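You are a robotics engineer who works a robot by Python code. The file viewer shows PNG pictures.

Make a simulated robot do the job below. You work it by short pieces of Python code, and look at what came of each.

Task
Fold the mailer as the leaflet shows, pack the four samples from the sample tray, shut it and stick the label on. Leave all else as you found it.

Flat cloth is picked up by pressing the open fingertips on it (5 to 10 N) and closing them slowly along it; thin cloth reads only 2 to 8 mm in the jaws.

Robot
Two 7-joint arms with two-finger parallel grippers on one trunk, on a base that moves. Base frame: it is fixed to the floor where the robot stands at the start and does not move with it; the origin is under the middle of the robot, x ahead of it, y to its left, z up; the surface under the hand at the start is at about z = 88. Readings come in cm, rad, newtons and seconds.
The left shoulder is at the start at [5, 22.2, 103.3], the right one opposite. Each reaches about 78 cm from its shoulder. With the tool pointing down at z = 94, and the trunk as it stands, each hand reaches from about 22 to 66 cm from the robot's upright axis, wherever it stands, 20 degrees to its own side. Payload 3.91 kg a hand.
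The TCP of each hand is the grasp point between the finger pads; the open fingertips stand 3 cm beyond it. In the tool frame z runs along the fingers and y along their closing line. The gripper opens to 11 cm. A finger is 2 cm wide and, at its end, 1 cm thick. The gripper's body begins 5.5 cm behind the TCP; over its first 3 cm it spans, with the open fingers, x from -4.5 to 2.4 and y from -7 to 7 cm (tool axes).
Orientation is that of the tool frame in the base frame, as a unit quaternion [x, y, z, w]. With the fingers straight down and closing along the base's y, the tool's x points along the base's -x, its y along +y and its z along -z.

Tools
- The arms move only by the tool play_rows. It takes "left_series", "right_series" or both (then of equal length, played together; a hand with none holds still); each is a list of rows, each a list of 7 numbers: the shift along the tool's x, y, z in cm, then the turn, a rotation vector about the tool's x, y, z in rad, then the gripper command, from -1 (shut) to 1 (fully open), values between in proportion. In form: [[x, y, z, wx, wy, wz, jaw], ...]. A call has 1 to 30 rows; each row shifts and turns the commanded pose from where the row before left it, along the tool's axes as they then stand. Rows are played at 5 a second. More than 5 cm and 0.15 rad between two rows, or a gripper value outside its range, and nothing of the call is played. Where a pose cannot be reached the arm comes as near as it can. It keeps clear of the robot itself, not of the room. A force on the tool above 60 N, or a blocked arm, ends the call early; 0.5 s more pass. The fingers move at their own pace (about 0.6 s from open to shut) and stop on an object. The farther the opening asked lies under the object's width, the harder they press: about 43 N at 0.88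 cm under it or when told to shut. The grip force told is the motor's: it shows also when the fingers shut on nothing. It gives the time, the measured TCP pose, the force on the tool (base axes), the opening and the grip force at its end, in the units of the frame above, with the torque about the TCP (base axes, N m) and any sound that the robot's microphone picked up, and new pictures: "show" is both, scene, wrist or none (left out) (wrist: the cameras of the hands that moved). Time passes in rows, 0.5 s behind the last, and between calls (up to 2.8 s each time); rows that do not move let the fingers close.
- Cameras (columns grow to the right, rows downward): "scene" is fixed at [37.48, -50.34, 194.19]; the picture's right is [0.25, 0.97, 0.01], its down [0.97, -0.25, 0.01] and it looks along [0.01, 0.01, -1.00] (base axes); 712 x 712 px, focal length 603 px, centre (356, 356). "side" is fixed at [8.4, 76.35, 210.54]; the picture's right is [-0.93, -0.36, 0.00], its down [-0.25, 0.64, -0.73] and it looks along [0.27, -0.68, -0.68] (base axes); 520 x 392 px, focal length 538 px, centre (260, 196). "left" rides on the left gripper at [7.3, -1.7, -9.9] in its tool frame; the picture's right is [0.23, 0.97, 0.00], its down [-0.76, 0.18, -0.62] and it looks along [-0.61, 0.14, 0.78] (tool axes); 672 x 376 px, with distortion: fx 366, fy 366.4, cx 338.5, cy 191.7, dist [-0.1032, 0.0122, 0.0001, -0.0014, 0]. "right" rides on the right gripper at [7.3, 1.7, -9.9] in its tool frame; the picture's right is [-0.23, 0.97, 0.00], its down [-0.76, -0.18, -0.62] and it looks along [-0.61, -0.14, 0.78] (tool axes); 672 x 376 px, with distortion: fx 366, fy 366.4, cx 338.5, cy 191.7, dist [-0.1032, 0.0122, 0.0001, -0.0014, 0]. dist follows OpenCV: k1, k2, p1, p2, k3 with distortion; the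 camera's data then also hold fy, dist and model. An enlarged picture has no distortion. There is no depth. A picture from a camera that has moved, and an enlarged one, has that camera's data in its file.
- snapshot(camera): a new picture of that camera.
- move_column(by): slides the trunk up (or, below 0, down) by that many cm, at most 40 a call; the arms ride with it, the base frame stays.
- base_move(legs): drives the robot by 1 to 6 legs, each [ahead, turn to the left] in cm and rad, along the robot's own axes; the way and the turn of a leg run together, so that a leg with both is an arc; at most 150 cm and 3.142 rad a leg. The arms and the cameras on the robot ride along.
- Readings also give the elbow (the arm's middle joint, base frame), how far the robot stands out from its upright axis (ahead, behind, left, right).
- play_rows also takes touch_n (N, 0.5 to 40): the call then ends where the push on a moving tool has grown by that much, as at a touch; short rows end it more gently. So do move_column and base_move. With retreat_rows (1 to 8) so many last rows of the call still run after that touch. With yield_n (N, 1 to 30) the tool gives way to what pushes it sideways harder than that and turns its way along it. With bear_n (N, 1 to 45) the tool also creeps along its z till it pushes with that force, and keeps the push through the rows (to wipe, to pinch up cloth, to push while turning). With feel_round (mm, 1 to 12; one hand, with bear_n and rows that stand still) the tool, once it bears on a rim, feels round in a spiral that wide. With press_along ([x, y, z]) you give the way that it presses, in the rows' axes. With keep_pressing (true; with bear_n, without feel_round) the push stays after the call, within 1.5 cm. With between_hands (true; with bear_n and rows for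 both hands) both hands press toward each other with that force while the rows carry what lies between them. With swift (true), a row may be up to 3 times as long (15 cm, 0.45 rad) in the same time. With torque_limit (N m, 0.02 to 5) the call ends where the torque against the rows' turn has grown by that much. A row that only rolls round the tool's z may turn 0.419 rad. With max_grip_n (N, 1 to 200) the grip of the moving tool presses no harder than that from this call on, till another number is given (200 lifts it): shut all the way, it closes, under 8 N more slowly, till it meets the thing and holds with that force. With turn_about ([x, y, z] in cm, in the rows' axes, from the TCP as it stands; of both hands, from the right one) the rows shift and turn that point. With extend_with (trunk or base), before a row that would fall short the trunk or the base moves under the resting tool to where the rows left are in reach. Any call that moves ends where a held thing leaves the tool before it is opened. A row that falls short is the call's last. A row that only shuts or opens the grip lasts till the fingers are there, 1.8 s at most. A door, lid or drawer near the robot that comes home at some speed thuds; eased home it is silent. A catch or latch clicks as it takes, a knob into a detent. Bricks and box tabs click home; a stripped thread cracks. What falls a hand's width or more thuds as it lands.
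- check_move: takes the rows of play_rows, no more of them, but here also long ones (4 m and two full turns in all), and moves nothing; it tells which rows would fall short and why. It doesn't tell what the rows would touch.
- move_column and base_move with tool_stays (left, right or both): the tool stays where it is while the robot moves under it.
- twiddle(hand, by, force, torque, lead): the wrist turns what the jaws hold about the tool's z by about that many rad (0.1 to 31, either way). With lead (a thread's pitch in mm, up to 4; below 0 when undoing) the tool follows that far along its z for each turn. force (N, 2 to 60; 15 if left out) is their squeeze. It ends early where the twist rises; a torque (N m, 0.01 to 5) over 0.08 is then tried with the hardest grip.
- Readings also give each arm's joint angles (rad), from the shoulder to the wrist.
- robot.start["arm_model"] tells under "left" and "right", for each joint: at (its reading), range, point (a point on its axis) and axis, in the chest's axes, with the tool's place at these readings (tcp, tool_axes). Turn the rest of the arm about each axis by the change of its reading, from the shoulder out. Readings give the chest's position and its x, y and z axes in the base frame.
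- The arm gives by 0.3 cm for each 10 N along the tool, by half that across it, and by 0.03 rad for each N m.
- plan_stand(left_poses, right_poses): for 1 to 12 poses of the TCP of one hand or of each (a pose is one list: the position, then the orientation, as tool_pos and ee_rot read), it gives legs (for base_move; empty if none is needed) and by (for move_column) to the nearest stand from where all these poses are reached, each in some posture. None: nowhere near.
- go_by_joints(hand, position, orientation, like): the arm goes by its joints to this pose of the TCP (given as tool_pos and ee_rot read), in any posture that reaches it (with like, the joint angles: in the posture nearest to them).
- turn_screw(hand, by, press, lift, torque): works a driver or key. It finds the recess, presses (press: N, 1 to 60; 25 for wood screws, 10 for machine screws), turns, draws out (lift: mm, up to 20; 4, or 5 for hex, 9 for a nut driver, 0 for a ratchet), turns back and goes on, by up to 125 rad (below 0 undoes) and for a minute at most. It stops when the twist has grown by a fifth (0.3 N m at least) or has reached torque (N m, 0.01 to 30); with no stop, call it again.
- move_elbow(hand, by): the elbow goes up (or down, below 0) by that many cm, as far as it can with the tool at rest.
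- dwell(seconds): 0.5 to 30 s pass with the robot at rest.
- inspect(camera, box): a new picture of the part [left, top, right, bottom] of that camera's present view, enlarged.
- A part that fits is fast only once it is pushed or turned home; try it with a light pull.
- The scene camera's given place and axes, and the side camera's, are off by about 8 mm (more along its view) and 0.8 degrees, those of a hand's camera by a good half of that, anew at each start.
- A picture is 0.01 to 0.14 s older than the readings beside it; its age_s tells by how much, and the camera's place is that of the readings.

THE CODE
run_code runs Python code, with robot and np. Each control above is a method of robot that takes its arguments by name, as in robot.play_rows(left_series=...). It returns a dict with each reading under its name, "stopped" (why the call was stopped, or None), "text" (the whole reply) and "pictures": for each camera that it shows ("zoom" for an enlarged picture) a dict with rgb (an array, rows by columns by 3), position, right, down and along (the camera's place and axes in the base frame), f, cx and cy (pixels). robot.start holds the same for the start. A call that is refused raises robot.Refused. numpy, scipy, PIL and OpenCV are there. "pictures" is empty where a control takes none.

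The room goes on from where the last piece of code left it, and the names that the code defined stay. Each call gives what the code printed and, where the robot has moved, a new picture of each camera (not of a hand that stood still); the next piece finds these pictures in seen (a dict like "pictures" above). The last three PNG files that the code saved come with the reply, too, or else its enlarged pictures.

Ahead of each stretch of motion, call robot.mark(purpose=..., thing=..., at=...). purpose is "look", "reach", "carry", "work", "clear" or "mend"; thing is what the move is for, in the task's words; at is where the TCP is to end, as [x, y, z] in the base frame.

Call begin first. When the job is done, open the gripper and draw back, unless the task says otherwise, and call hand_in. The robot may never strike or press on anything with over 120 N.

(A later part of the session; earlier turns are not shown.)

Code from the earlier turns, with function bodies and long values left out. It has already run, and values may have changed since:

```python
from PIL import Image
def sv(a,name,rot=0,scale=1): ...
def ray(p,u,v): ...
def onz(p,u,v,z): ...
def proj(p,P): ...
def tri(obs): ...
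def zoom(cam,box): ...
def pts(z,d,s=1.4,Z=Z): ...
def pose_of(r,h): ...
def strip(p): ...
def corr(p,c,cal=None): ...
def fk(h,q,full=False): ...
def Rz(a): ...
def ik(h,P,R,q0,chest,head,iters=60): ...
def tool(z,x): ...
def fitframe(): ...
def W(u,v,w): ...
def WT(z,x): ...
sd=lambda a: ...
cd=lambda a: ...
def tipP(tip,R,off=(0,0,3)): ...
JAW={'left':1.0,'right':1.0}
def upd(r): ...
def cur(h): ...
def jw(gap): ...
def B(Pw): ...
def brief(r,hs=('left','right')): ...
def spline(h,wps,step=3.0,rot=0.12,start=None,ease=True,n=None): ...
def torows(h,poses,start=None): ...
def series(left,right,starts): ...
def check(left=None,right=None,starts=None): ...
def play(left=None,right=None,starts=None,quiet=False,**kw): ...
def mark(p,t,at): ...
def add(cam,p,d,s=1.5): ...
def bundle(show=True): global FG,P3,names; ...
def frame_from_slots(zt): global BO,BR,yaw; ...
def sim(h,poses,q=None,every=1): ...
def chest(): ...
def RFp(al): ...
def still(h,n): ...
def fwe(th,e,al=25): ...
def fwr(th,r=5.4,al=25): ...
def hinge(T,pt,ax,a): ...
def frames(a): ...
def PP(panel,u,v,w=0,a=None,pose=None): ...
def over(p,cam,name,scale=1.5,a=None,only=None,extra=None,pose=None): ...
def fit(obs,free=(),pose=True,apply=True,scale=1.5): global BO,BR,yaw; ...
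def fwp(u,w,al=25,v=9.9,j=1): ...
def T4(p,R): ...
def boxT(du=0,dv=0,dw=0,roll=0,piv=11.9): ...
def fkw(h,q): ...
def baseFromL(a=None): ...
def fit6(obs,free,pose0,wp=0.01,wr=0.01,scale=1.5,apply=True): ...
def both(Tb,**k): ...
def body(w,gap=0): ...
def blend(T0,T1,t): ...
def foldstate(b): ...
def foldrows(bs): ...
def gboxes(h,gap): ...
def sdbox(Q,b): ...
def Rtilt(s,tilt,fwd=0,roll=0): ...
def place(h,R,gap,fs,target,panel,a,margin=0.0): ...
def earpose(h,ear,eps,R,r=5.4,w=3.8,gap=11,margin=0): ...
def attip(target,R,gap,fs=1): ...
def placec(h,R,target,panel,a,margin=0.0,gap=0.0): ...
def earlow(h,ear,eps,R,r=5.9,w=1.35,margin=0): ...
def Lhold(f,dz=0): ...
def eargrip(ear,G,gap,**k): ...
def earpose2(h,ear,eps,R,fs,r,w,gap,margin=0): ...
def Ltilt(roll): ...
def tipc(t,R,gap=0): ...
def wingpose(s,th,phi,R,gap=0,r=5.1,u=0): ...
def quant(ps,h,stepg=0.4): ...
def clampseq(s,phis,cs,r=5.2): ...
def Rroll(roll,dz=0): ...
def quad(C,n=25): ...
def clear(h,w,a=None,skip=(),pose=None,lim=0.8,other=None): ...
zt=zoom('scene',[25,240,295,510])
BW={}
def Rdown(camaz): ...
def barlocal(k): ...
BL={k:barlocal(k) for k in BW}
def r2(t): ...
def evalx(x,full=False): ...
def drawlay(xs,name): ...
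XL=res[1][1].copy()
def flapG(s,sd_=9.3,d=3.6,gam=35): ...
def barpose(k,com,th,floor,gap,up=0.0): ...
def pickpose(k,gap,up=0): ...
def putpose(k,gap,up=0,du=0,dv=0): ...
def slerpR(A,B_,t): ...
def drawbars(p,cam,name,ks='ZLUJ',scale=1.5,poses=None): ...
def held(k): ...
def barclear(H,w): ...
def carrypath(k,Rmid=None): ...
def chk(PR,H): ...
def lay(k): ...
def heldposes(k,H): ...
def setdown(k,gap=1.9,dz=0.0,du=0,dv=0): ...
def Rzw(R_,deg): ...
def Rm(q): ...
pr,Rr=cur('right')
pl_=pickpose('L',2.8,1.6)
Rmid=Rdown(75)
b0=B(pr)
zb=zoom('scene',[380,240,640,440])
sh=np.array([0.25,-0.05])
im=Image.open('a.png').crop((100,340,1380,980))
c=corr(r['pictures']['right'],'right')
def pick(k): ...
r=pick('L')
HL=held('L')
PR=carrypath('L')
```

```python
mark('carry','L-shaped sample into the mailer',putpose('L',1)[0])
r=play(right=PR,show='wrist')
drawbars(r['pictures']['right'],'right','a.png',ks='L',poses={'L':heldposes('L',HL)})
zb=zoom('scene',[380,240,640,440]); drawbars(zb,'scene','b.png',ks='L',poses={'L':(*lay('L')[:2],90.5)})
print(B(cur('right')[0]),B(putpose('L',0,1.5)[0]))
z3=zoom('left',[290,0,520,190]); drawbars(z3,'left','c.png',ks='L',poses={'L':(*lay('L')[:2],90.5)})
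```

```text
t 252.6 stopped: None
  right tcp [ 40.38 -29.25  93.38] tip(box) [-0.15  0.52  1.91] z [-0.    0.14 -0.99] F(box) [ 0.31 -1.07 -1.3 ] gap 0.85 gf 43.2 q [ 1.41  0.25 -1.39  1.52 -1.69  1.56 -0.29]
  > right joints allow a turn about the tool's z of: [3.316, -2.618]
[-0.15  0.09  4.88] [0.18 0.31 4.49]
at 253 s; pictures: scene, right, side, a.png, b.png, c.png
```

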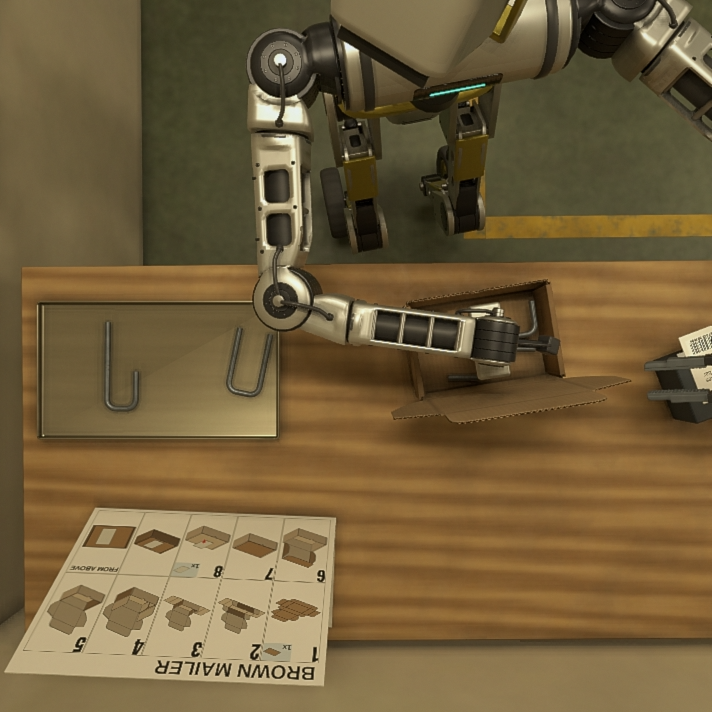

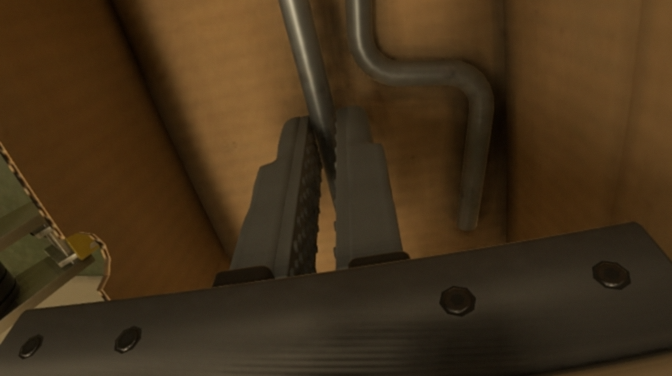

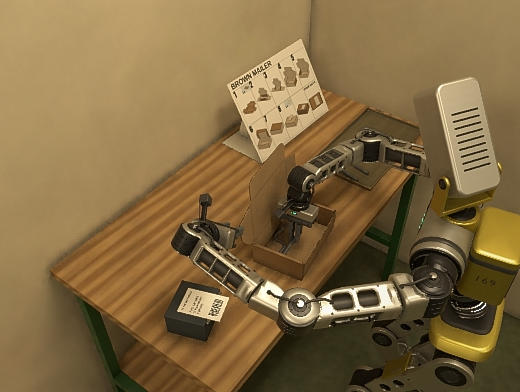

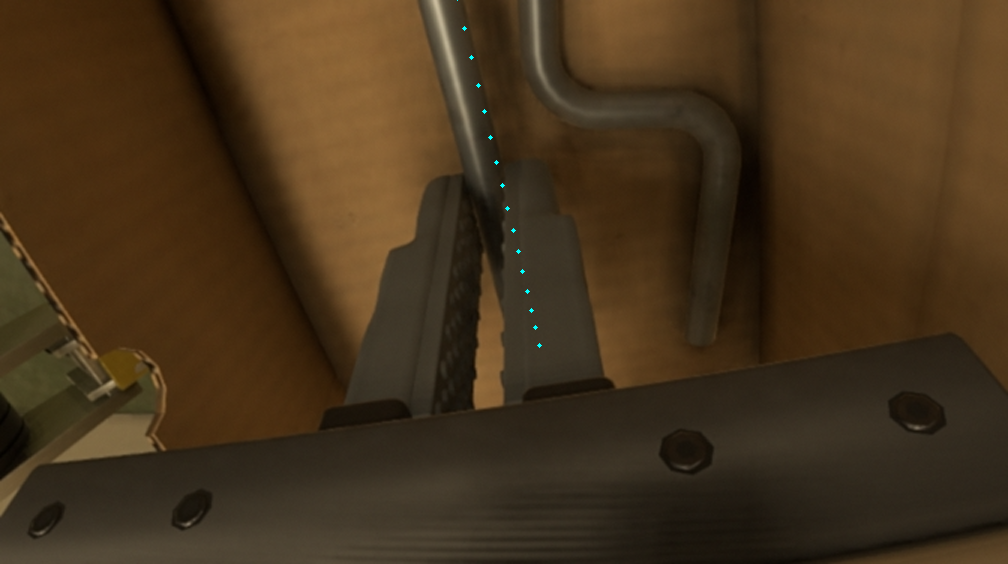

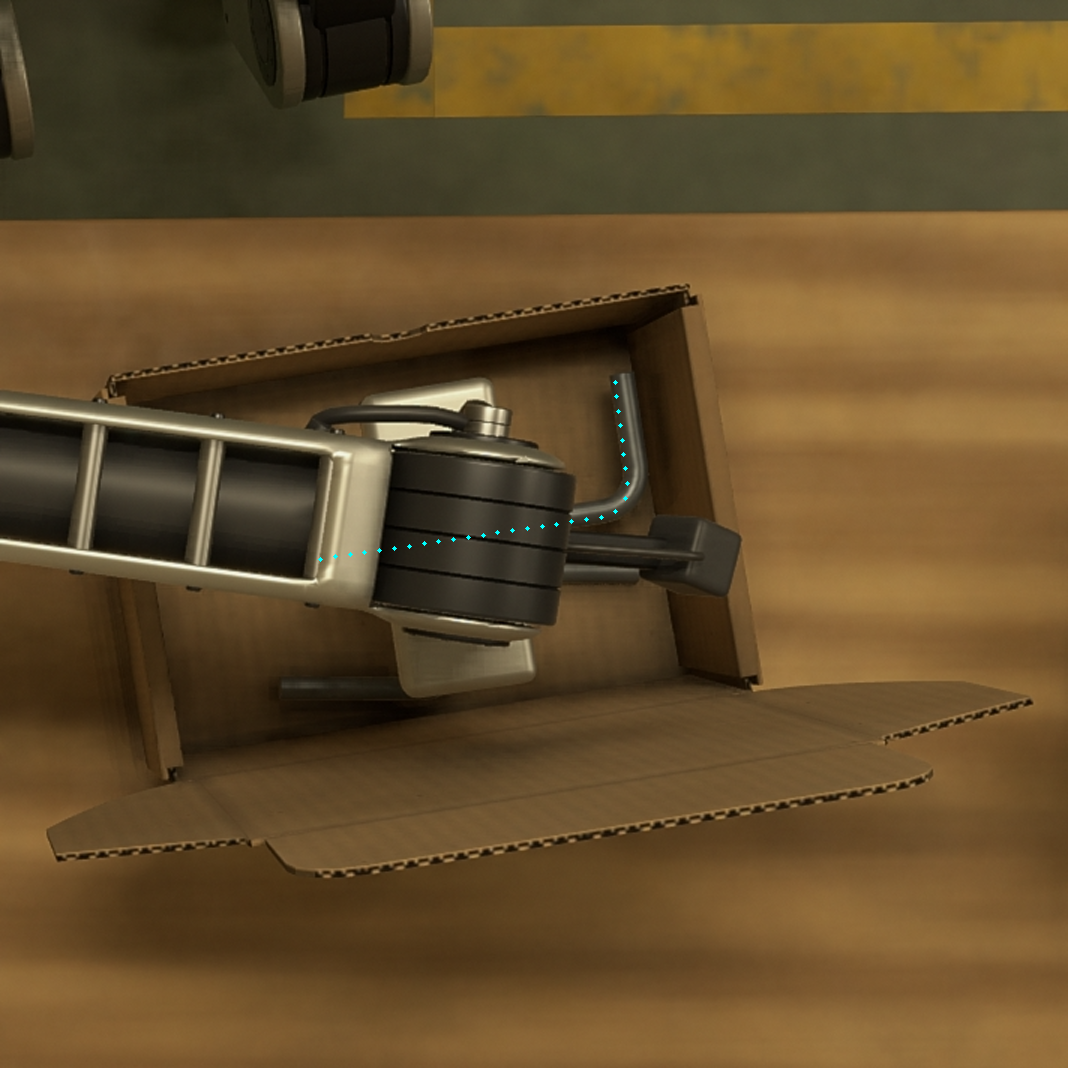

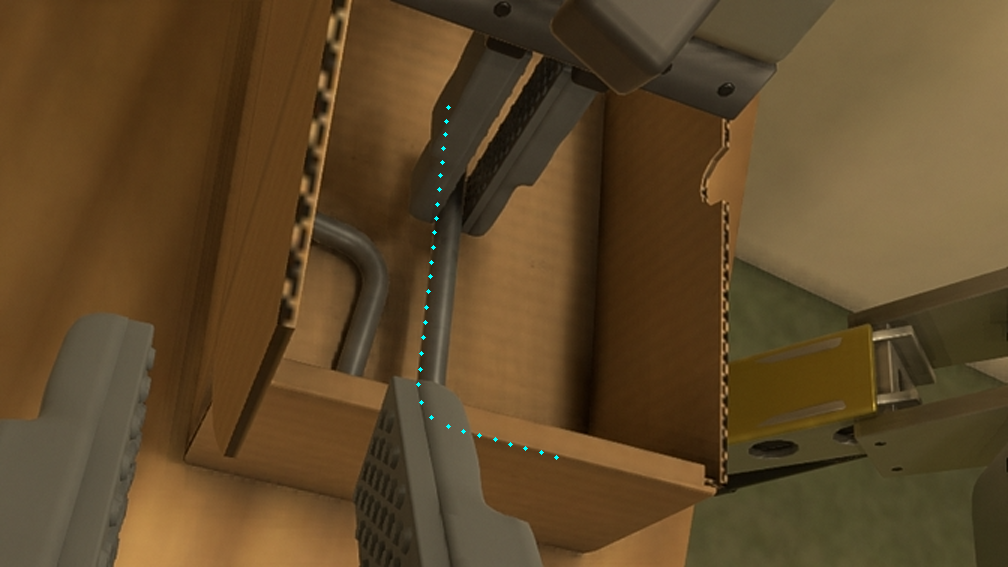

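```python
r=setdown('L',gap=1.7,dz=-0.05,dv=-0.45)
def gopick(k,gap=2.4,via=None):
    pr,Rr=cur('right'); t=pickpose(k,gap,1.6); b0=B(pr); g0=JAW['right']
    wp=[(W(b0[0],b0[1],6.5),Rr,g0),(W(b0[0]*0.7-0.3,b0[1]-3.5,12),slerpR(Rr,t[1],0.08),g0),(W(-3,-22,13),slerpR(Rr,t[1],0.4),g0),(t[0]+np.array([0.5,4.5,5]),slerpR(Rr,t[1],0.9),g0),t]
    P=spline('right',wp,step=4.2,rot=0.135)
    if 30<len(P)<35: P=spline('right',wp,step=4.2,rot=0.135,n=30)
    P=[(p,R_,g0 if i<len(P)*0.45 else jw(gap)) for i,(p,R_,j) in enumerate(P)]
    bad=[(i,c_) for i,w in enumerate(P) for c_ in [clear('right',w,lim=0.5,skip=('base',))] if c_]
    print(len(P),bad); return P,bad
PR,bad=gopick('U')
if not bad:
    mark('reach','U-shaped sample in the tray',pickpose('U',3)[0])
    r=play(right=PR,show='wrist')
    drawbars(r['pictures']['right'],'right','a.png',ks='UJ')
    zb=zoom('scene',[380,240,640,440]); drawbars(zb,'scene','b.png',poses={k:lay(k) for k in 'ZLUJ'})
```

```text
t 254.0 stopped: None
  right tcp [ 40.94 -29.32  91.52] tip(box) [0.41 0.5  0.05] z [-0.    0.14 -0.99] F(box) [0.57 0.36 0.1 ] gap 1.69 gf 0.0 q [ 1.38  0.26 -1.41  1.5  -1.71  1.53 -0.31]
  > right joints allow a turn about the tool's z of: [3.316, -2.618]
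17 []
t 258.0 stopped: None
  right tcp [ 32.13 -70.93  93.05] tip(box) [ -4.03 -42.21   1.55] z [ 0.  0. -1.] F(box) [ 0.39  0.14 -0.4 ] gap 2.36 gf 0.1 q [ 1.24  1.36 -1.23  1.79 -1.63  1.61 -2.35]
  > right joints allow a turn about the tool's z of: [5.236, -0.524]
at 258 s; pictures: scene, right, side, a.png, b.png
```

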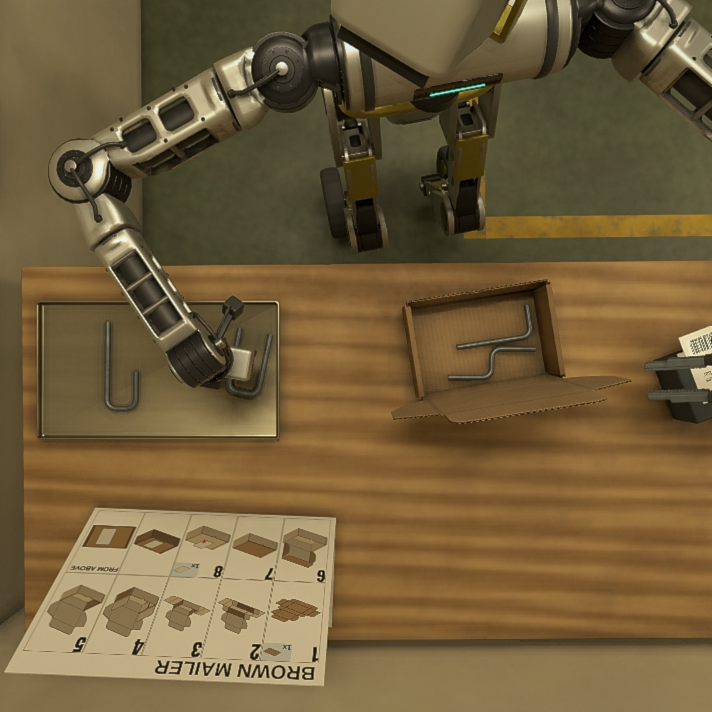

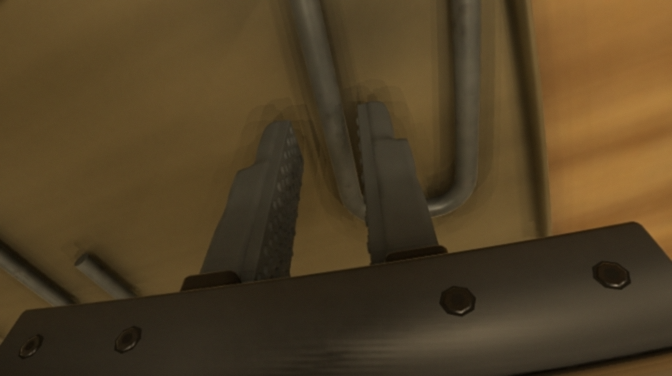

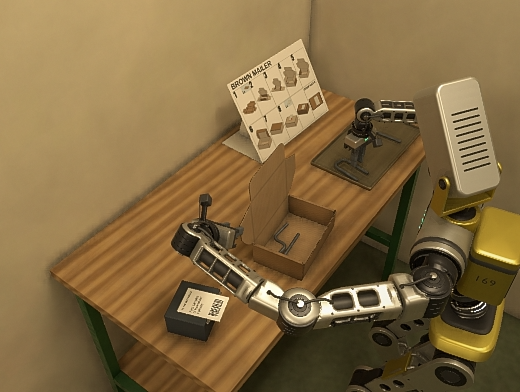

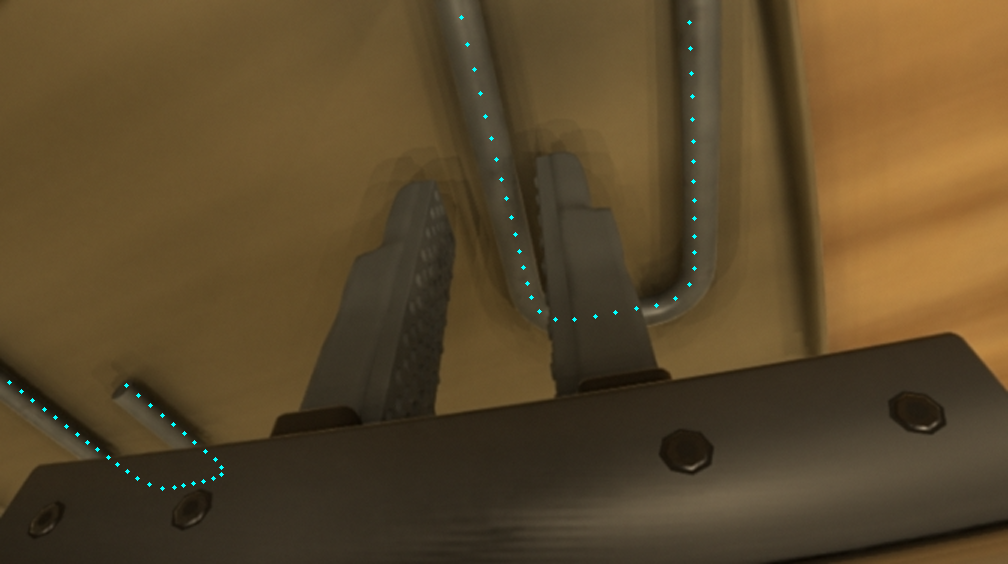

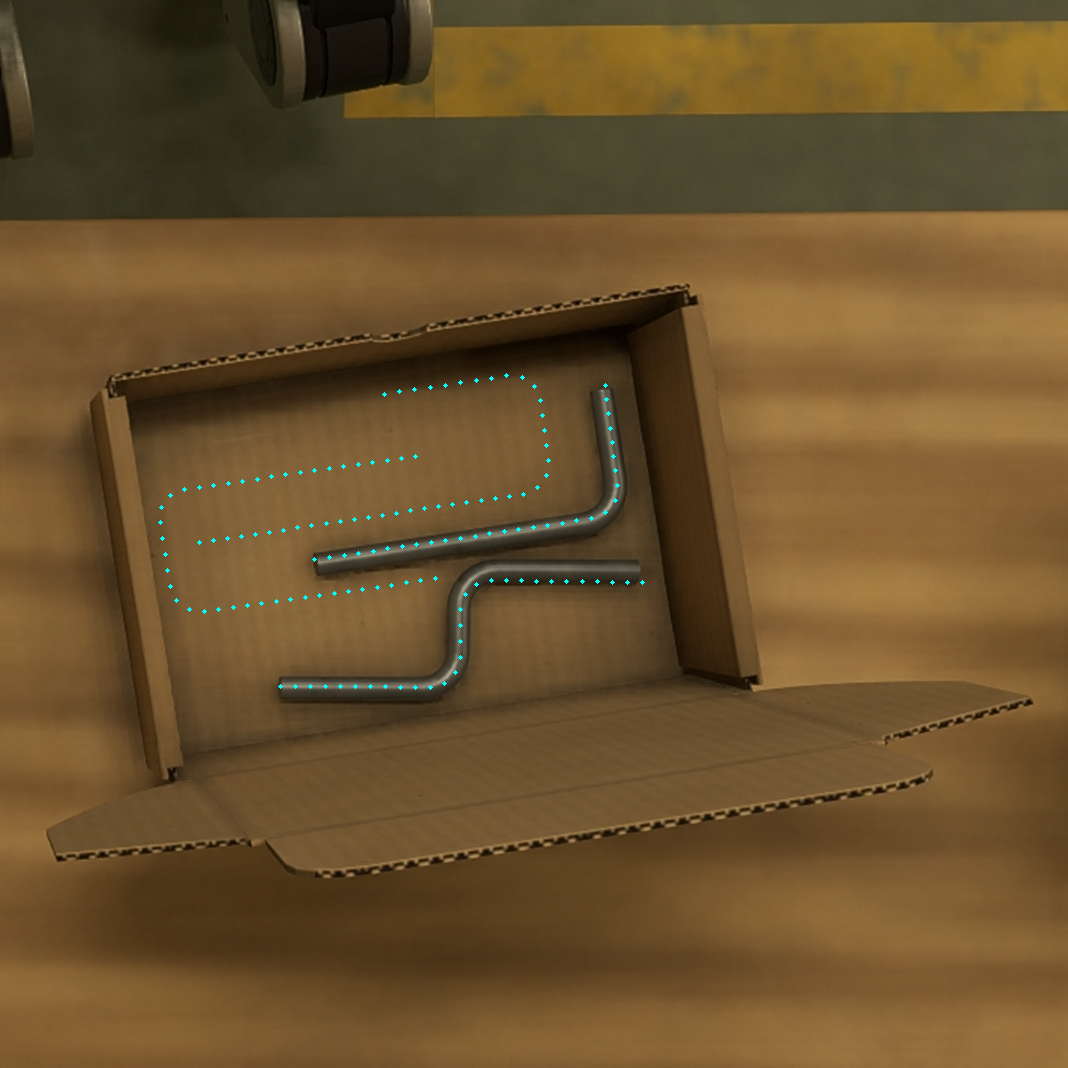

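```python
XL[0]+=0.4
r=pick('U'); HU_=held('U')
PR=carrypath('U'); chk(PR,HU_); print(len(PR))
```

```text
t 259.8 stopped: stopped in row 6 (right hand): the force on the tool changed by as much as was asked; the commanded pose now lies on the row's line, as far along as the tool got
  right tcp [ 32.09 -70.91  91.45] tip(box) [ -4.07 -42.2   -0.05] z [ 0.  0. -1.] F(box) [-0.38 -1.15  0.8 ] gap 2.36 gf 0.4 q [ 1.21  1.35 -1.24  1.78 -1.65  1.56 -2.34]
  > right joints allow a turn about the tool's z of: [5.236, -0.524]
  > stopped in row 6 (right hand): the force on the tool changed by as much as was asked; the commanded pose now lies on the row's line, as far along as the tool got
planned [ 32.17 -70.9   91.48]
t 260.6 stopped: None
  right tcp [ 32.09 -70.92  91.46] tip(box) [ -4.07 -42.21  -0.04] z [ 0.  0. -1.] F(box) [-1.39 -0.15  0.  ] gap 0.91 gf 43.3 q [ 1.21  1.35 -1.24  1.78 -1.65  1.56 -2.34]
  > right joints allow a turn about the tool's z of: [5.236, -0.524]
17 [-3.74 -4.8  10.71] [] (0.72, 'pR')
18 [-3.42 -4.24  8.29] [] (0.74, 'iR')
19 [-3.25 -4.23  6.21] [] (0.75, 'iR')
20 [-3.19 -4.25  4.38] [] (0.73, 'iR')
21
at 261 s; pictures: scene, right, side
```

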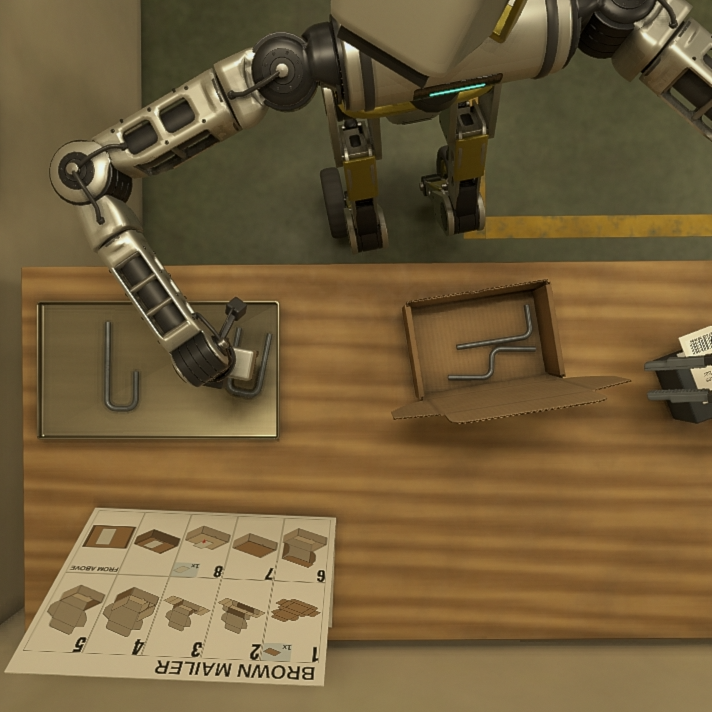

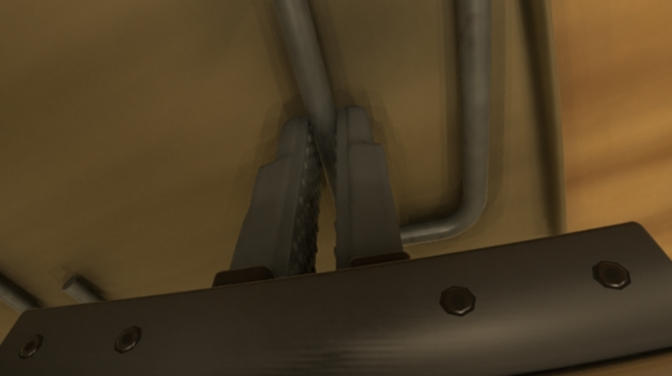

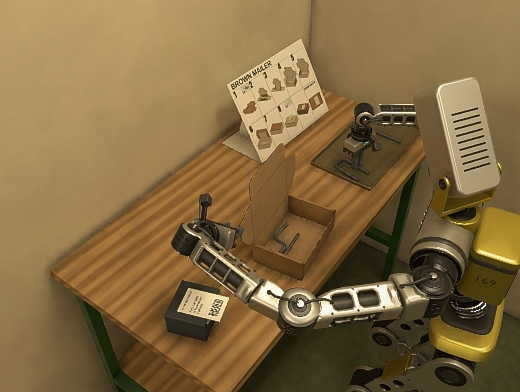

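```python
p,R_=cur('right'); t=putpose('U',0,1.7); t=(t[0],t[1],-1); bt=B(t[0])
PR=spline('right',[(p+np.array([0,0.2,3.5]),R_,-1),(p*0.7+0.3*W(-3,-27,0)+np.array([0,0,9.5]),slerpR(R_,t[1],0.3),-1),(W(-4,-20,13.5),slerpR(R_,t[1],0.85),-1),(W(bt[0]-0.3,bt[1]-0.3,12.8),t[1],-1),(W(bt[0],bt[1]+0.8,9.5),t[1],-1),t],step=4,rot=0.13)
chk(PR,HU_)
mark('carry','U-shaped sample into the mailer',putpose('U',1)[0])
r=play(right=PR,show='wrist')
drawbars(r['pictures']['right'],'right','a.png',ks='U',poses={'U':(*lay('U')[:2],90.7)})
zb=zoom('scene',[380,240,640,440]); drawbars(zb,'scene','b.png',ks='U',poses={'U':(*lay('U')[:2],90.7)})
print(B(cur('right')[0]),bt)
```

```text
19 [-3.19 -4.25  4.58] [] (0.73, 'iR')
t 265.0 stopped: None
  right tcp [ 36.76 -33.35  93.07] tip(box) [-3.33 -4.35  1.57] z [-0.  0. -1.] F(box) [-0.26  0.58 -1.4 ] gap 0.91 gf 42.4 q [ 1.51  0.36 -1.53  1.71 -1.62  1.59 -0.19]
  > right joints allow a turn about the tool's z of: [3.142, -2.793]
[-3.32 -4.36  4.57] [-3.19 -4.25  4.58]
at 265 s; pictures: scene, right, side, a.png, b.png
```

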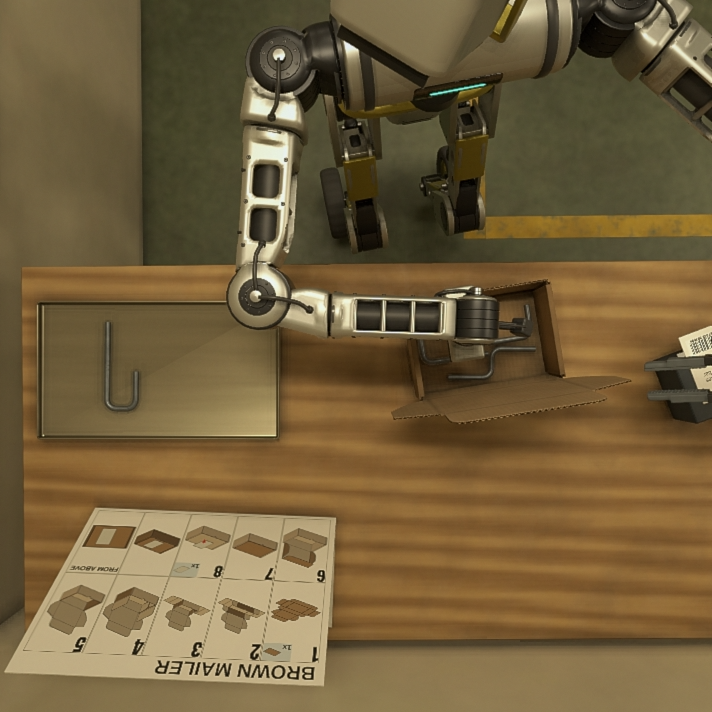

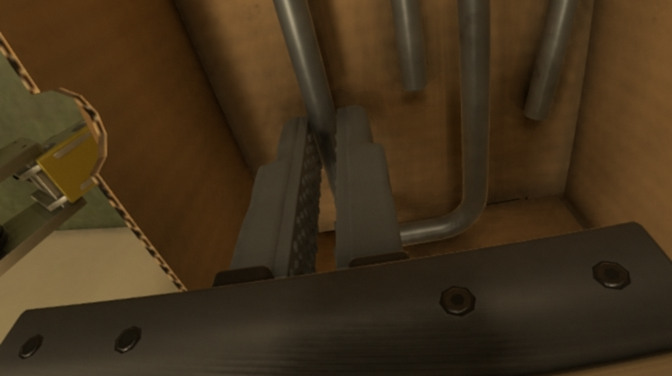

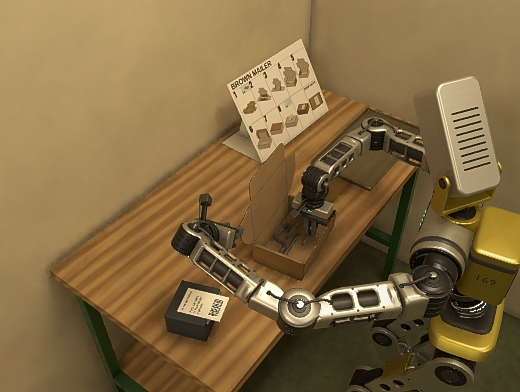

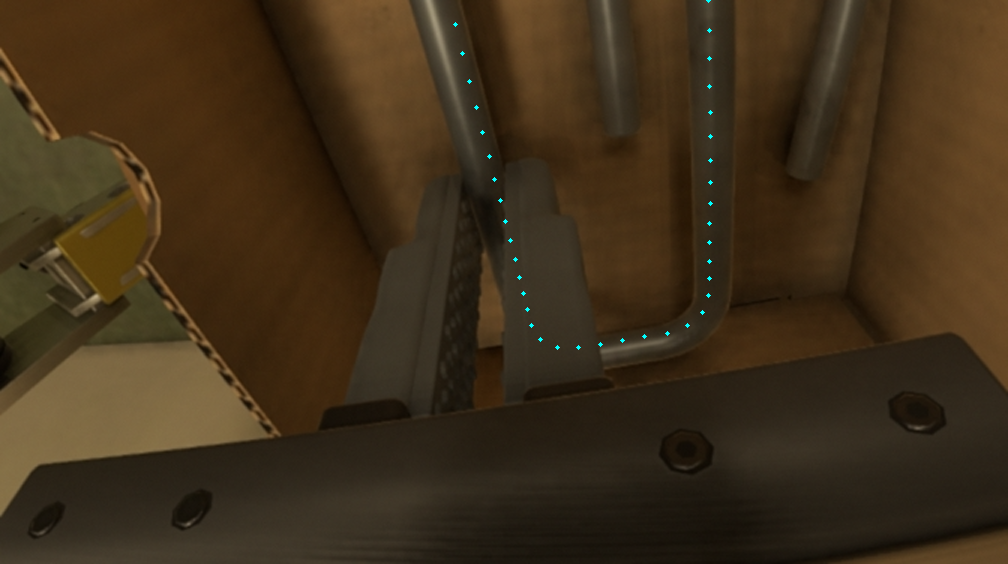

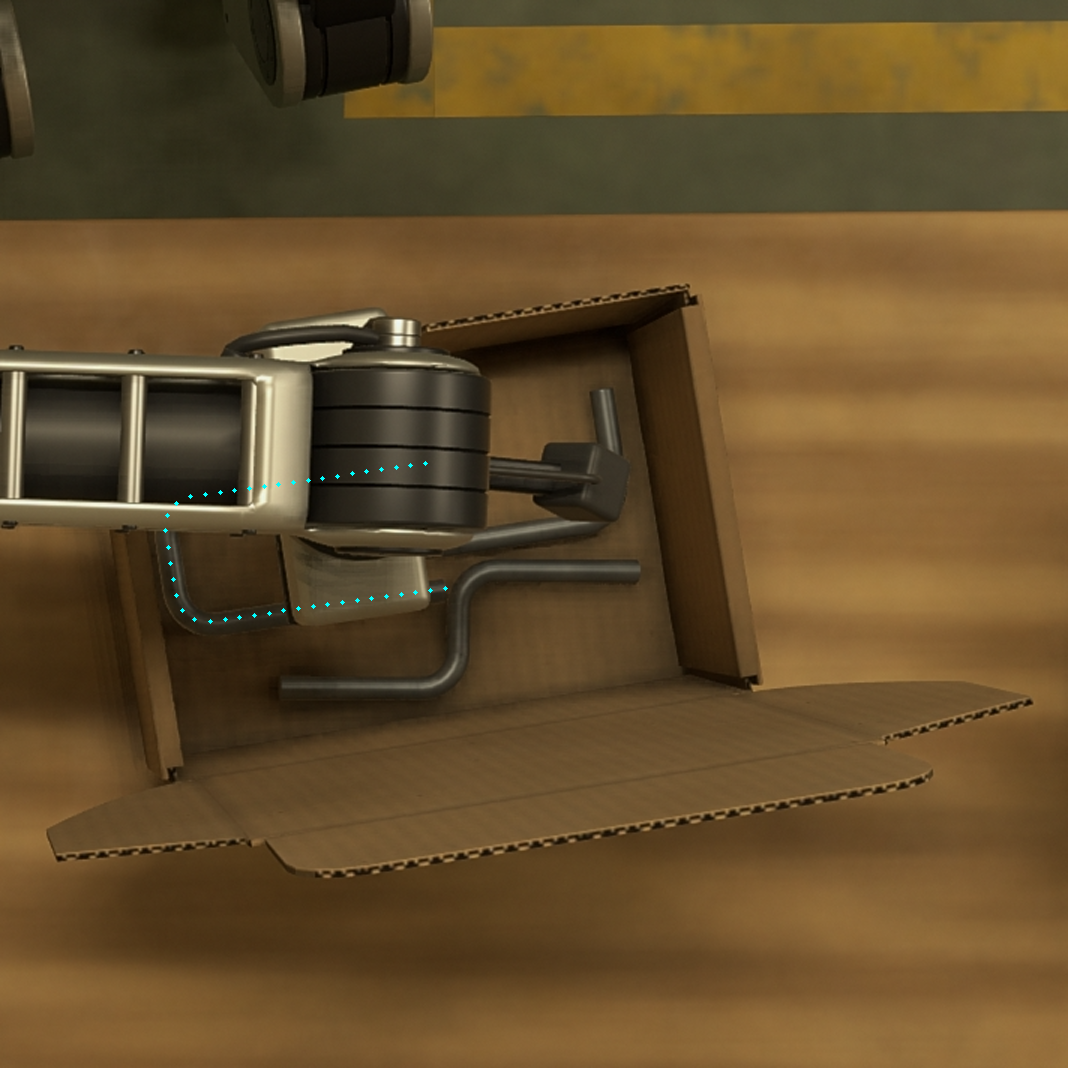

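```python
r=setdown('U',gap=1.8,dz=0.0,du=-0.2,dv=0.0)
PR,bad=gopick('J')
if not bad:
    mark('reach','J-shaped sample in the tray',pickpose('J',3)[0])
    r=play(right=PR,show='wrist')
    drawbars(r['pictures']['right'],'right','a.png',ks='J')
    zb=zoom('scene',[380,240,640,440]); drawbars(zb,'scene','b.png',poses={k:lay(k) for k in 'ZLUJ'})
```

```text
t 266.3 stopped: None
  right tcp [ 36.92 -33.16  91.52] tip(box) [-3.17 -4.18  0.02] z [ 0.   -0.01 -1.  ] F(box) [-0.16  0.59 -0.3 ] gap 1.78 gf 0.0 q [ 1.49  0.35 -1.56  1.7  -1.66  1.57 -0.18]
  > right joints allow a turn about the tool's z of: [3.142, -2.793]
22 []
t 271.1 stopped: None
  right tcp [ 35.42 -92.17  92.8 ] tip(box) [  1.42 -62.99   1.3 ] z [-0.01  0.01 -1.  ] F(box) [ 0.23 -0.28 -0.4 ] gap 2.39 gf 0.0 q [ 1.42  1.11 -1.36  0.67 -1.67  1.58 -1.8 ]
  > right joints allow a turn about the tool's z of: [4.712, -1.222]
at 271 s; pictures: scene, right, side, a.png, b.png
```

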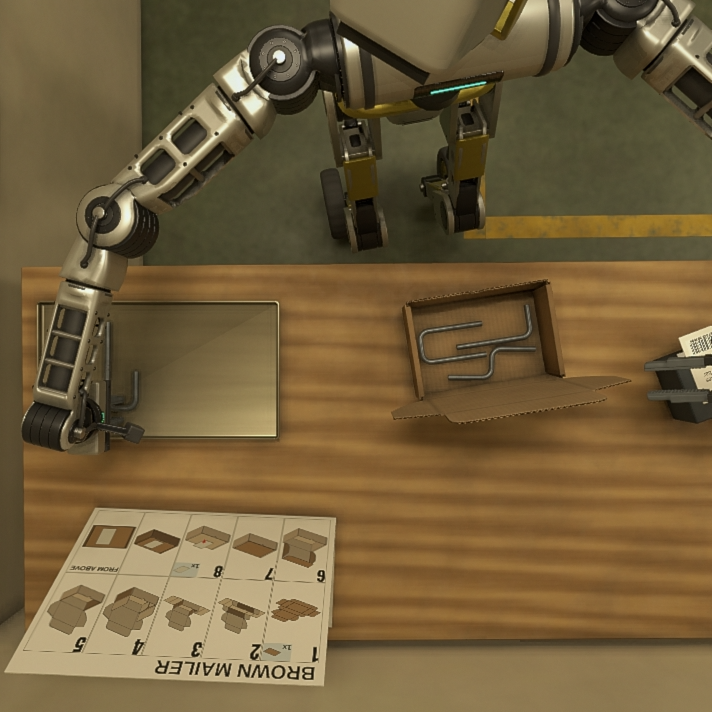

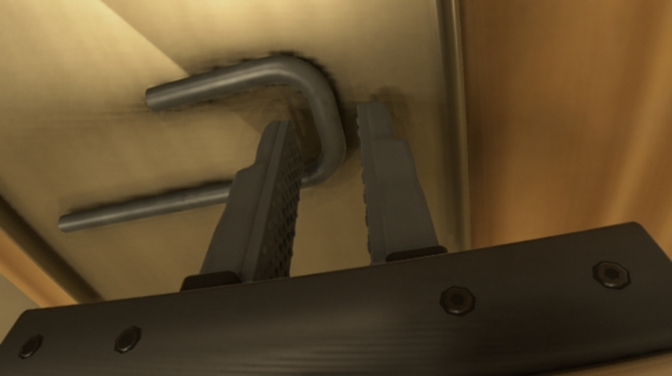

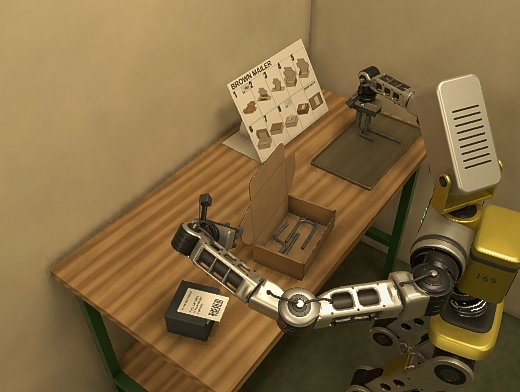

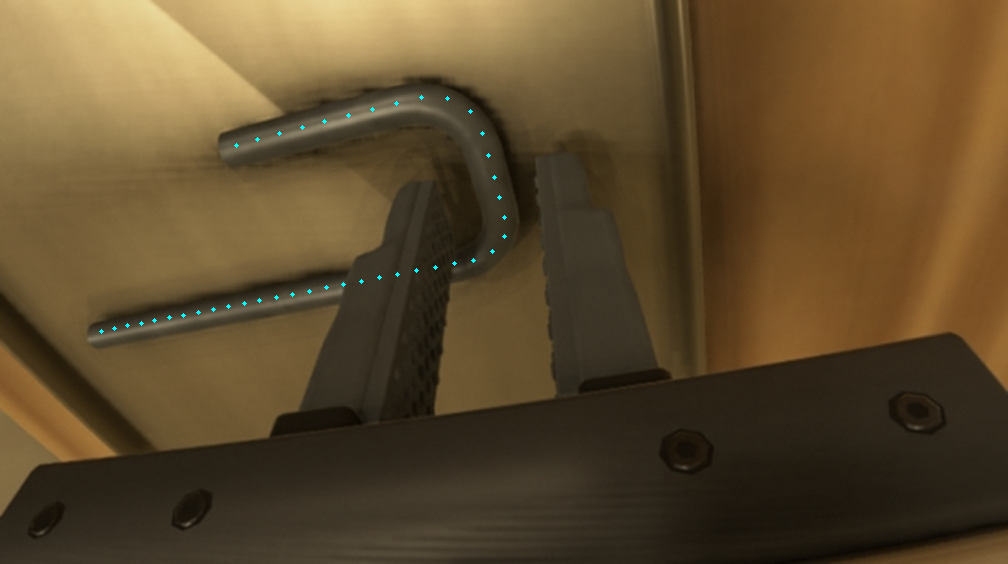

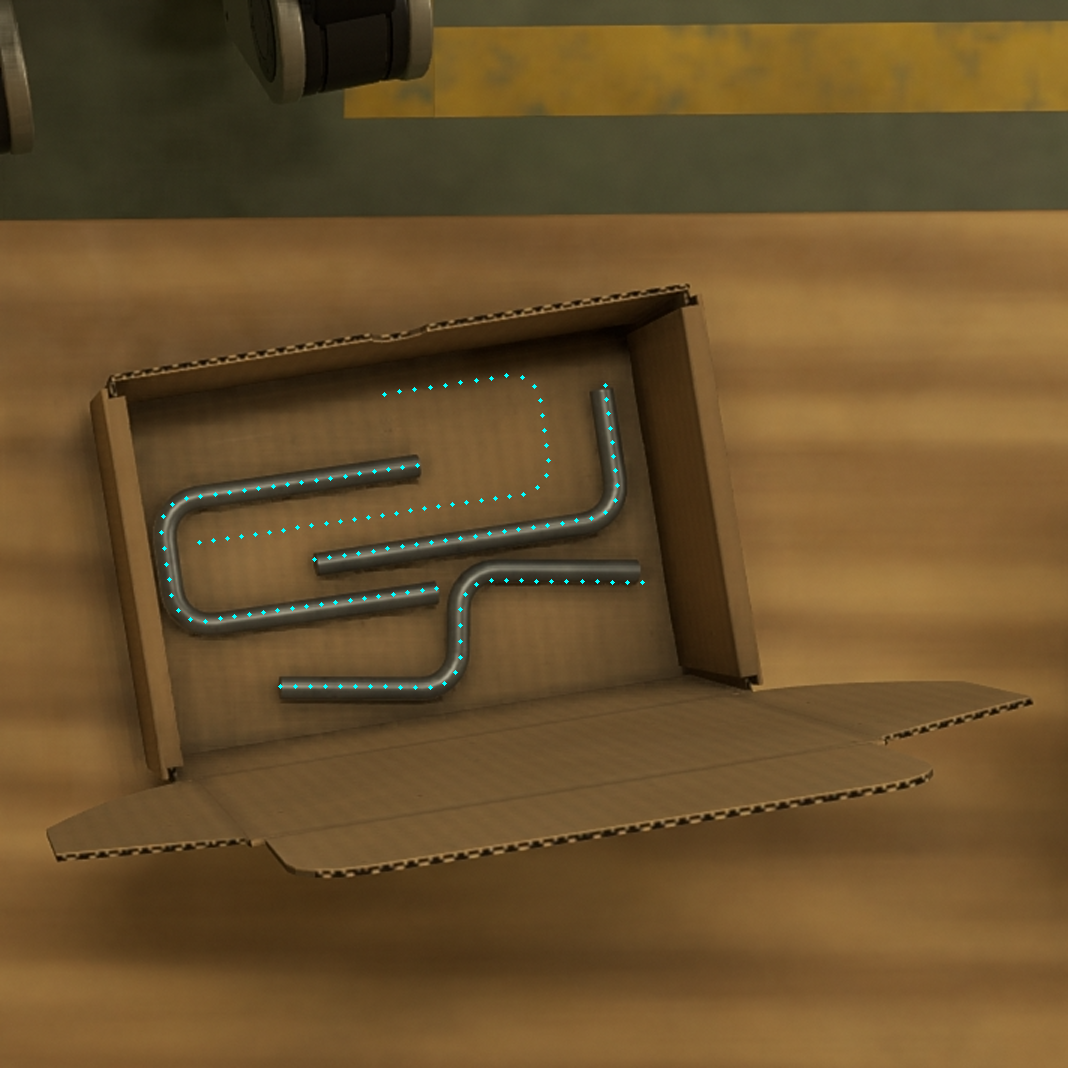

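```python
r=pick('J'); HJ=held('J')
p,R_=cur('right'); t=putpose('J',0,2.0); t=(t[0],t[1],-1); bt=B(t[0])
PR=spline('right',[(p+np.array([0,0.2,4]),R_,-1),(p*0.7+0.3*W(-3,-20,0)+np.array([0,0,10.5]),slerpR(R_,t[1],0.35),-1),(W(-3,-14,14.5),slerpR(R_,t[1],0.95),-1),(W(bt[0]+0.5,bt[1]-0.5,13.5),t[1],-1),(W(bt[0]+0.3,bt[1]+0.3,9.5),t[1],-1),t],step=4,rot=0.13)
if len(PR)>30: PR=spline('right',[(p+np.array([0,0.2,4]),R_,-1),(p*0.7+0.3*W(-3,-20,0)+np.array([0,0,10.5]),slerpR(R_,t[1],0.35),-1),(W(-3,-14,14.5),slerpR(R_,t[1],0.95),-1),(W(bt[0]+0.5,bt[1]-0.5,13.5),t[1],-1),(W(bt[0]+0.3,bt[1]+0.3,9.5),t[1],-1),t],step=4,rot=0.13,n=30)
chk(PR,HJ); print(len(PR))
```

```text
t 273.0 stopped: stopped in row 6 (right hand): the force on the tool changed by as much as was asked; the commanded pose now lies on the row's line, as far along as the tool got
  right tcp [ 35.25 -92.16  91.44] tip(box) [  1.27 -63.03  -0.06] z [-0.   -0.01 -1.  ] F(box) [-0.01  0.1   1.3 ] gap 2.39 gf 0.3 q [ 1.38  1.12 -1.36  0.71 -1.66  1.54 -1.78]
  > right joints allow a turn about the tool's z of: [4.712, -1.222]
  > stopped in row 6 (right hand): the force on the tool changed by as much as was asked; the commanded pose now lies on the row's line, as far along as the tool got
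planned [ 35.38 -92.17  91.48]
t 273.7 stopped: None
  right tcp [ 35.24 -92.16  91.45] tip(box) [  1.26 -63.03  -0.05] z [-0.   -0.01 -1.  ] F(box) [-0.7  -0.98  0.3 ] gap 0.89 gf 43.0 q [ 1.38  1.12 -1.36  0.71 -1.66  1.54 -1.78]
  > right joints allow a turn about the tool's z of: [4.712, -1.222]
28 [-3.73  6.78  4.88] [] (1.03, 'f')
29
at 274 s; pictures: scene, right, side
```

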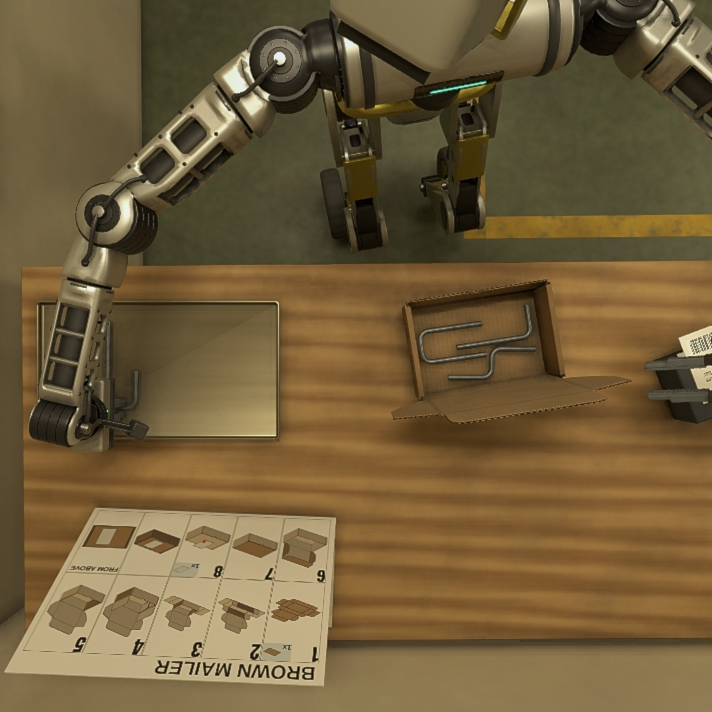

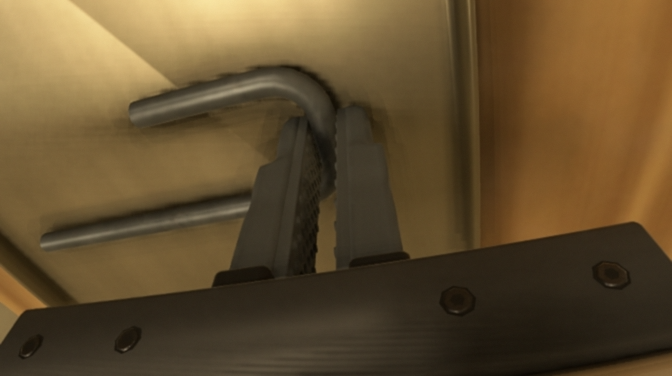

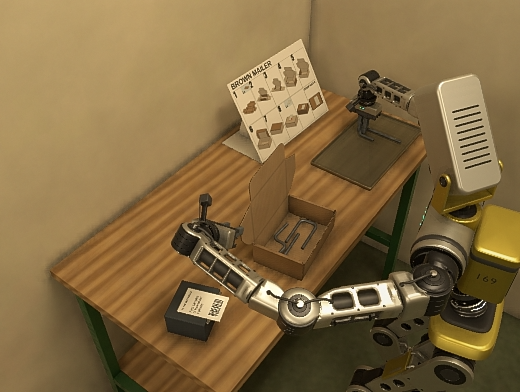

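```python
mark('carry','J-shaped sample into the mailer',putpose('J',1)[0])
r=play(right=PR,show='wrist')
drawbars(r['pictures']['right'],'right','a.png',ks='J',poses={'J':(*lay('J')[:2],91.0)})
z3=zoom('left',[290,0,520,190]); drawbars(z3,'left','c.png',ks='J',poses={'J':(*lay('J')[:2],91.0)})
print(B(cur('right')[0]),bt)
```

```text
t 279.9 stopped: None
  right tcp [ 37.43 -22.26  93.5 ] tip(box) [-3.82  6.75  2.  ] z [-0.  0. -1.] F(box) [-0.84  0.31 -1.6 ] gap 0.89 gf 42.9 q [ 1.51  0.   -1.56  1.4  -1.63  1.57 -1.7 ]
  > right joints allow a turn about the tool's z of: [4.712, -1.222]
[-3.81  6.74  5.  ] [-3.73  6.78  4.88]
at 280 s; pictures: scene, right, side, a.png, c.png
```

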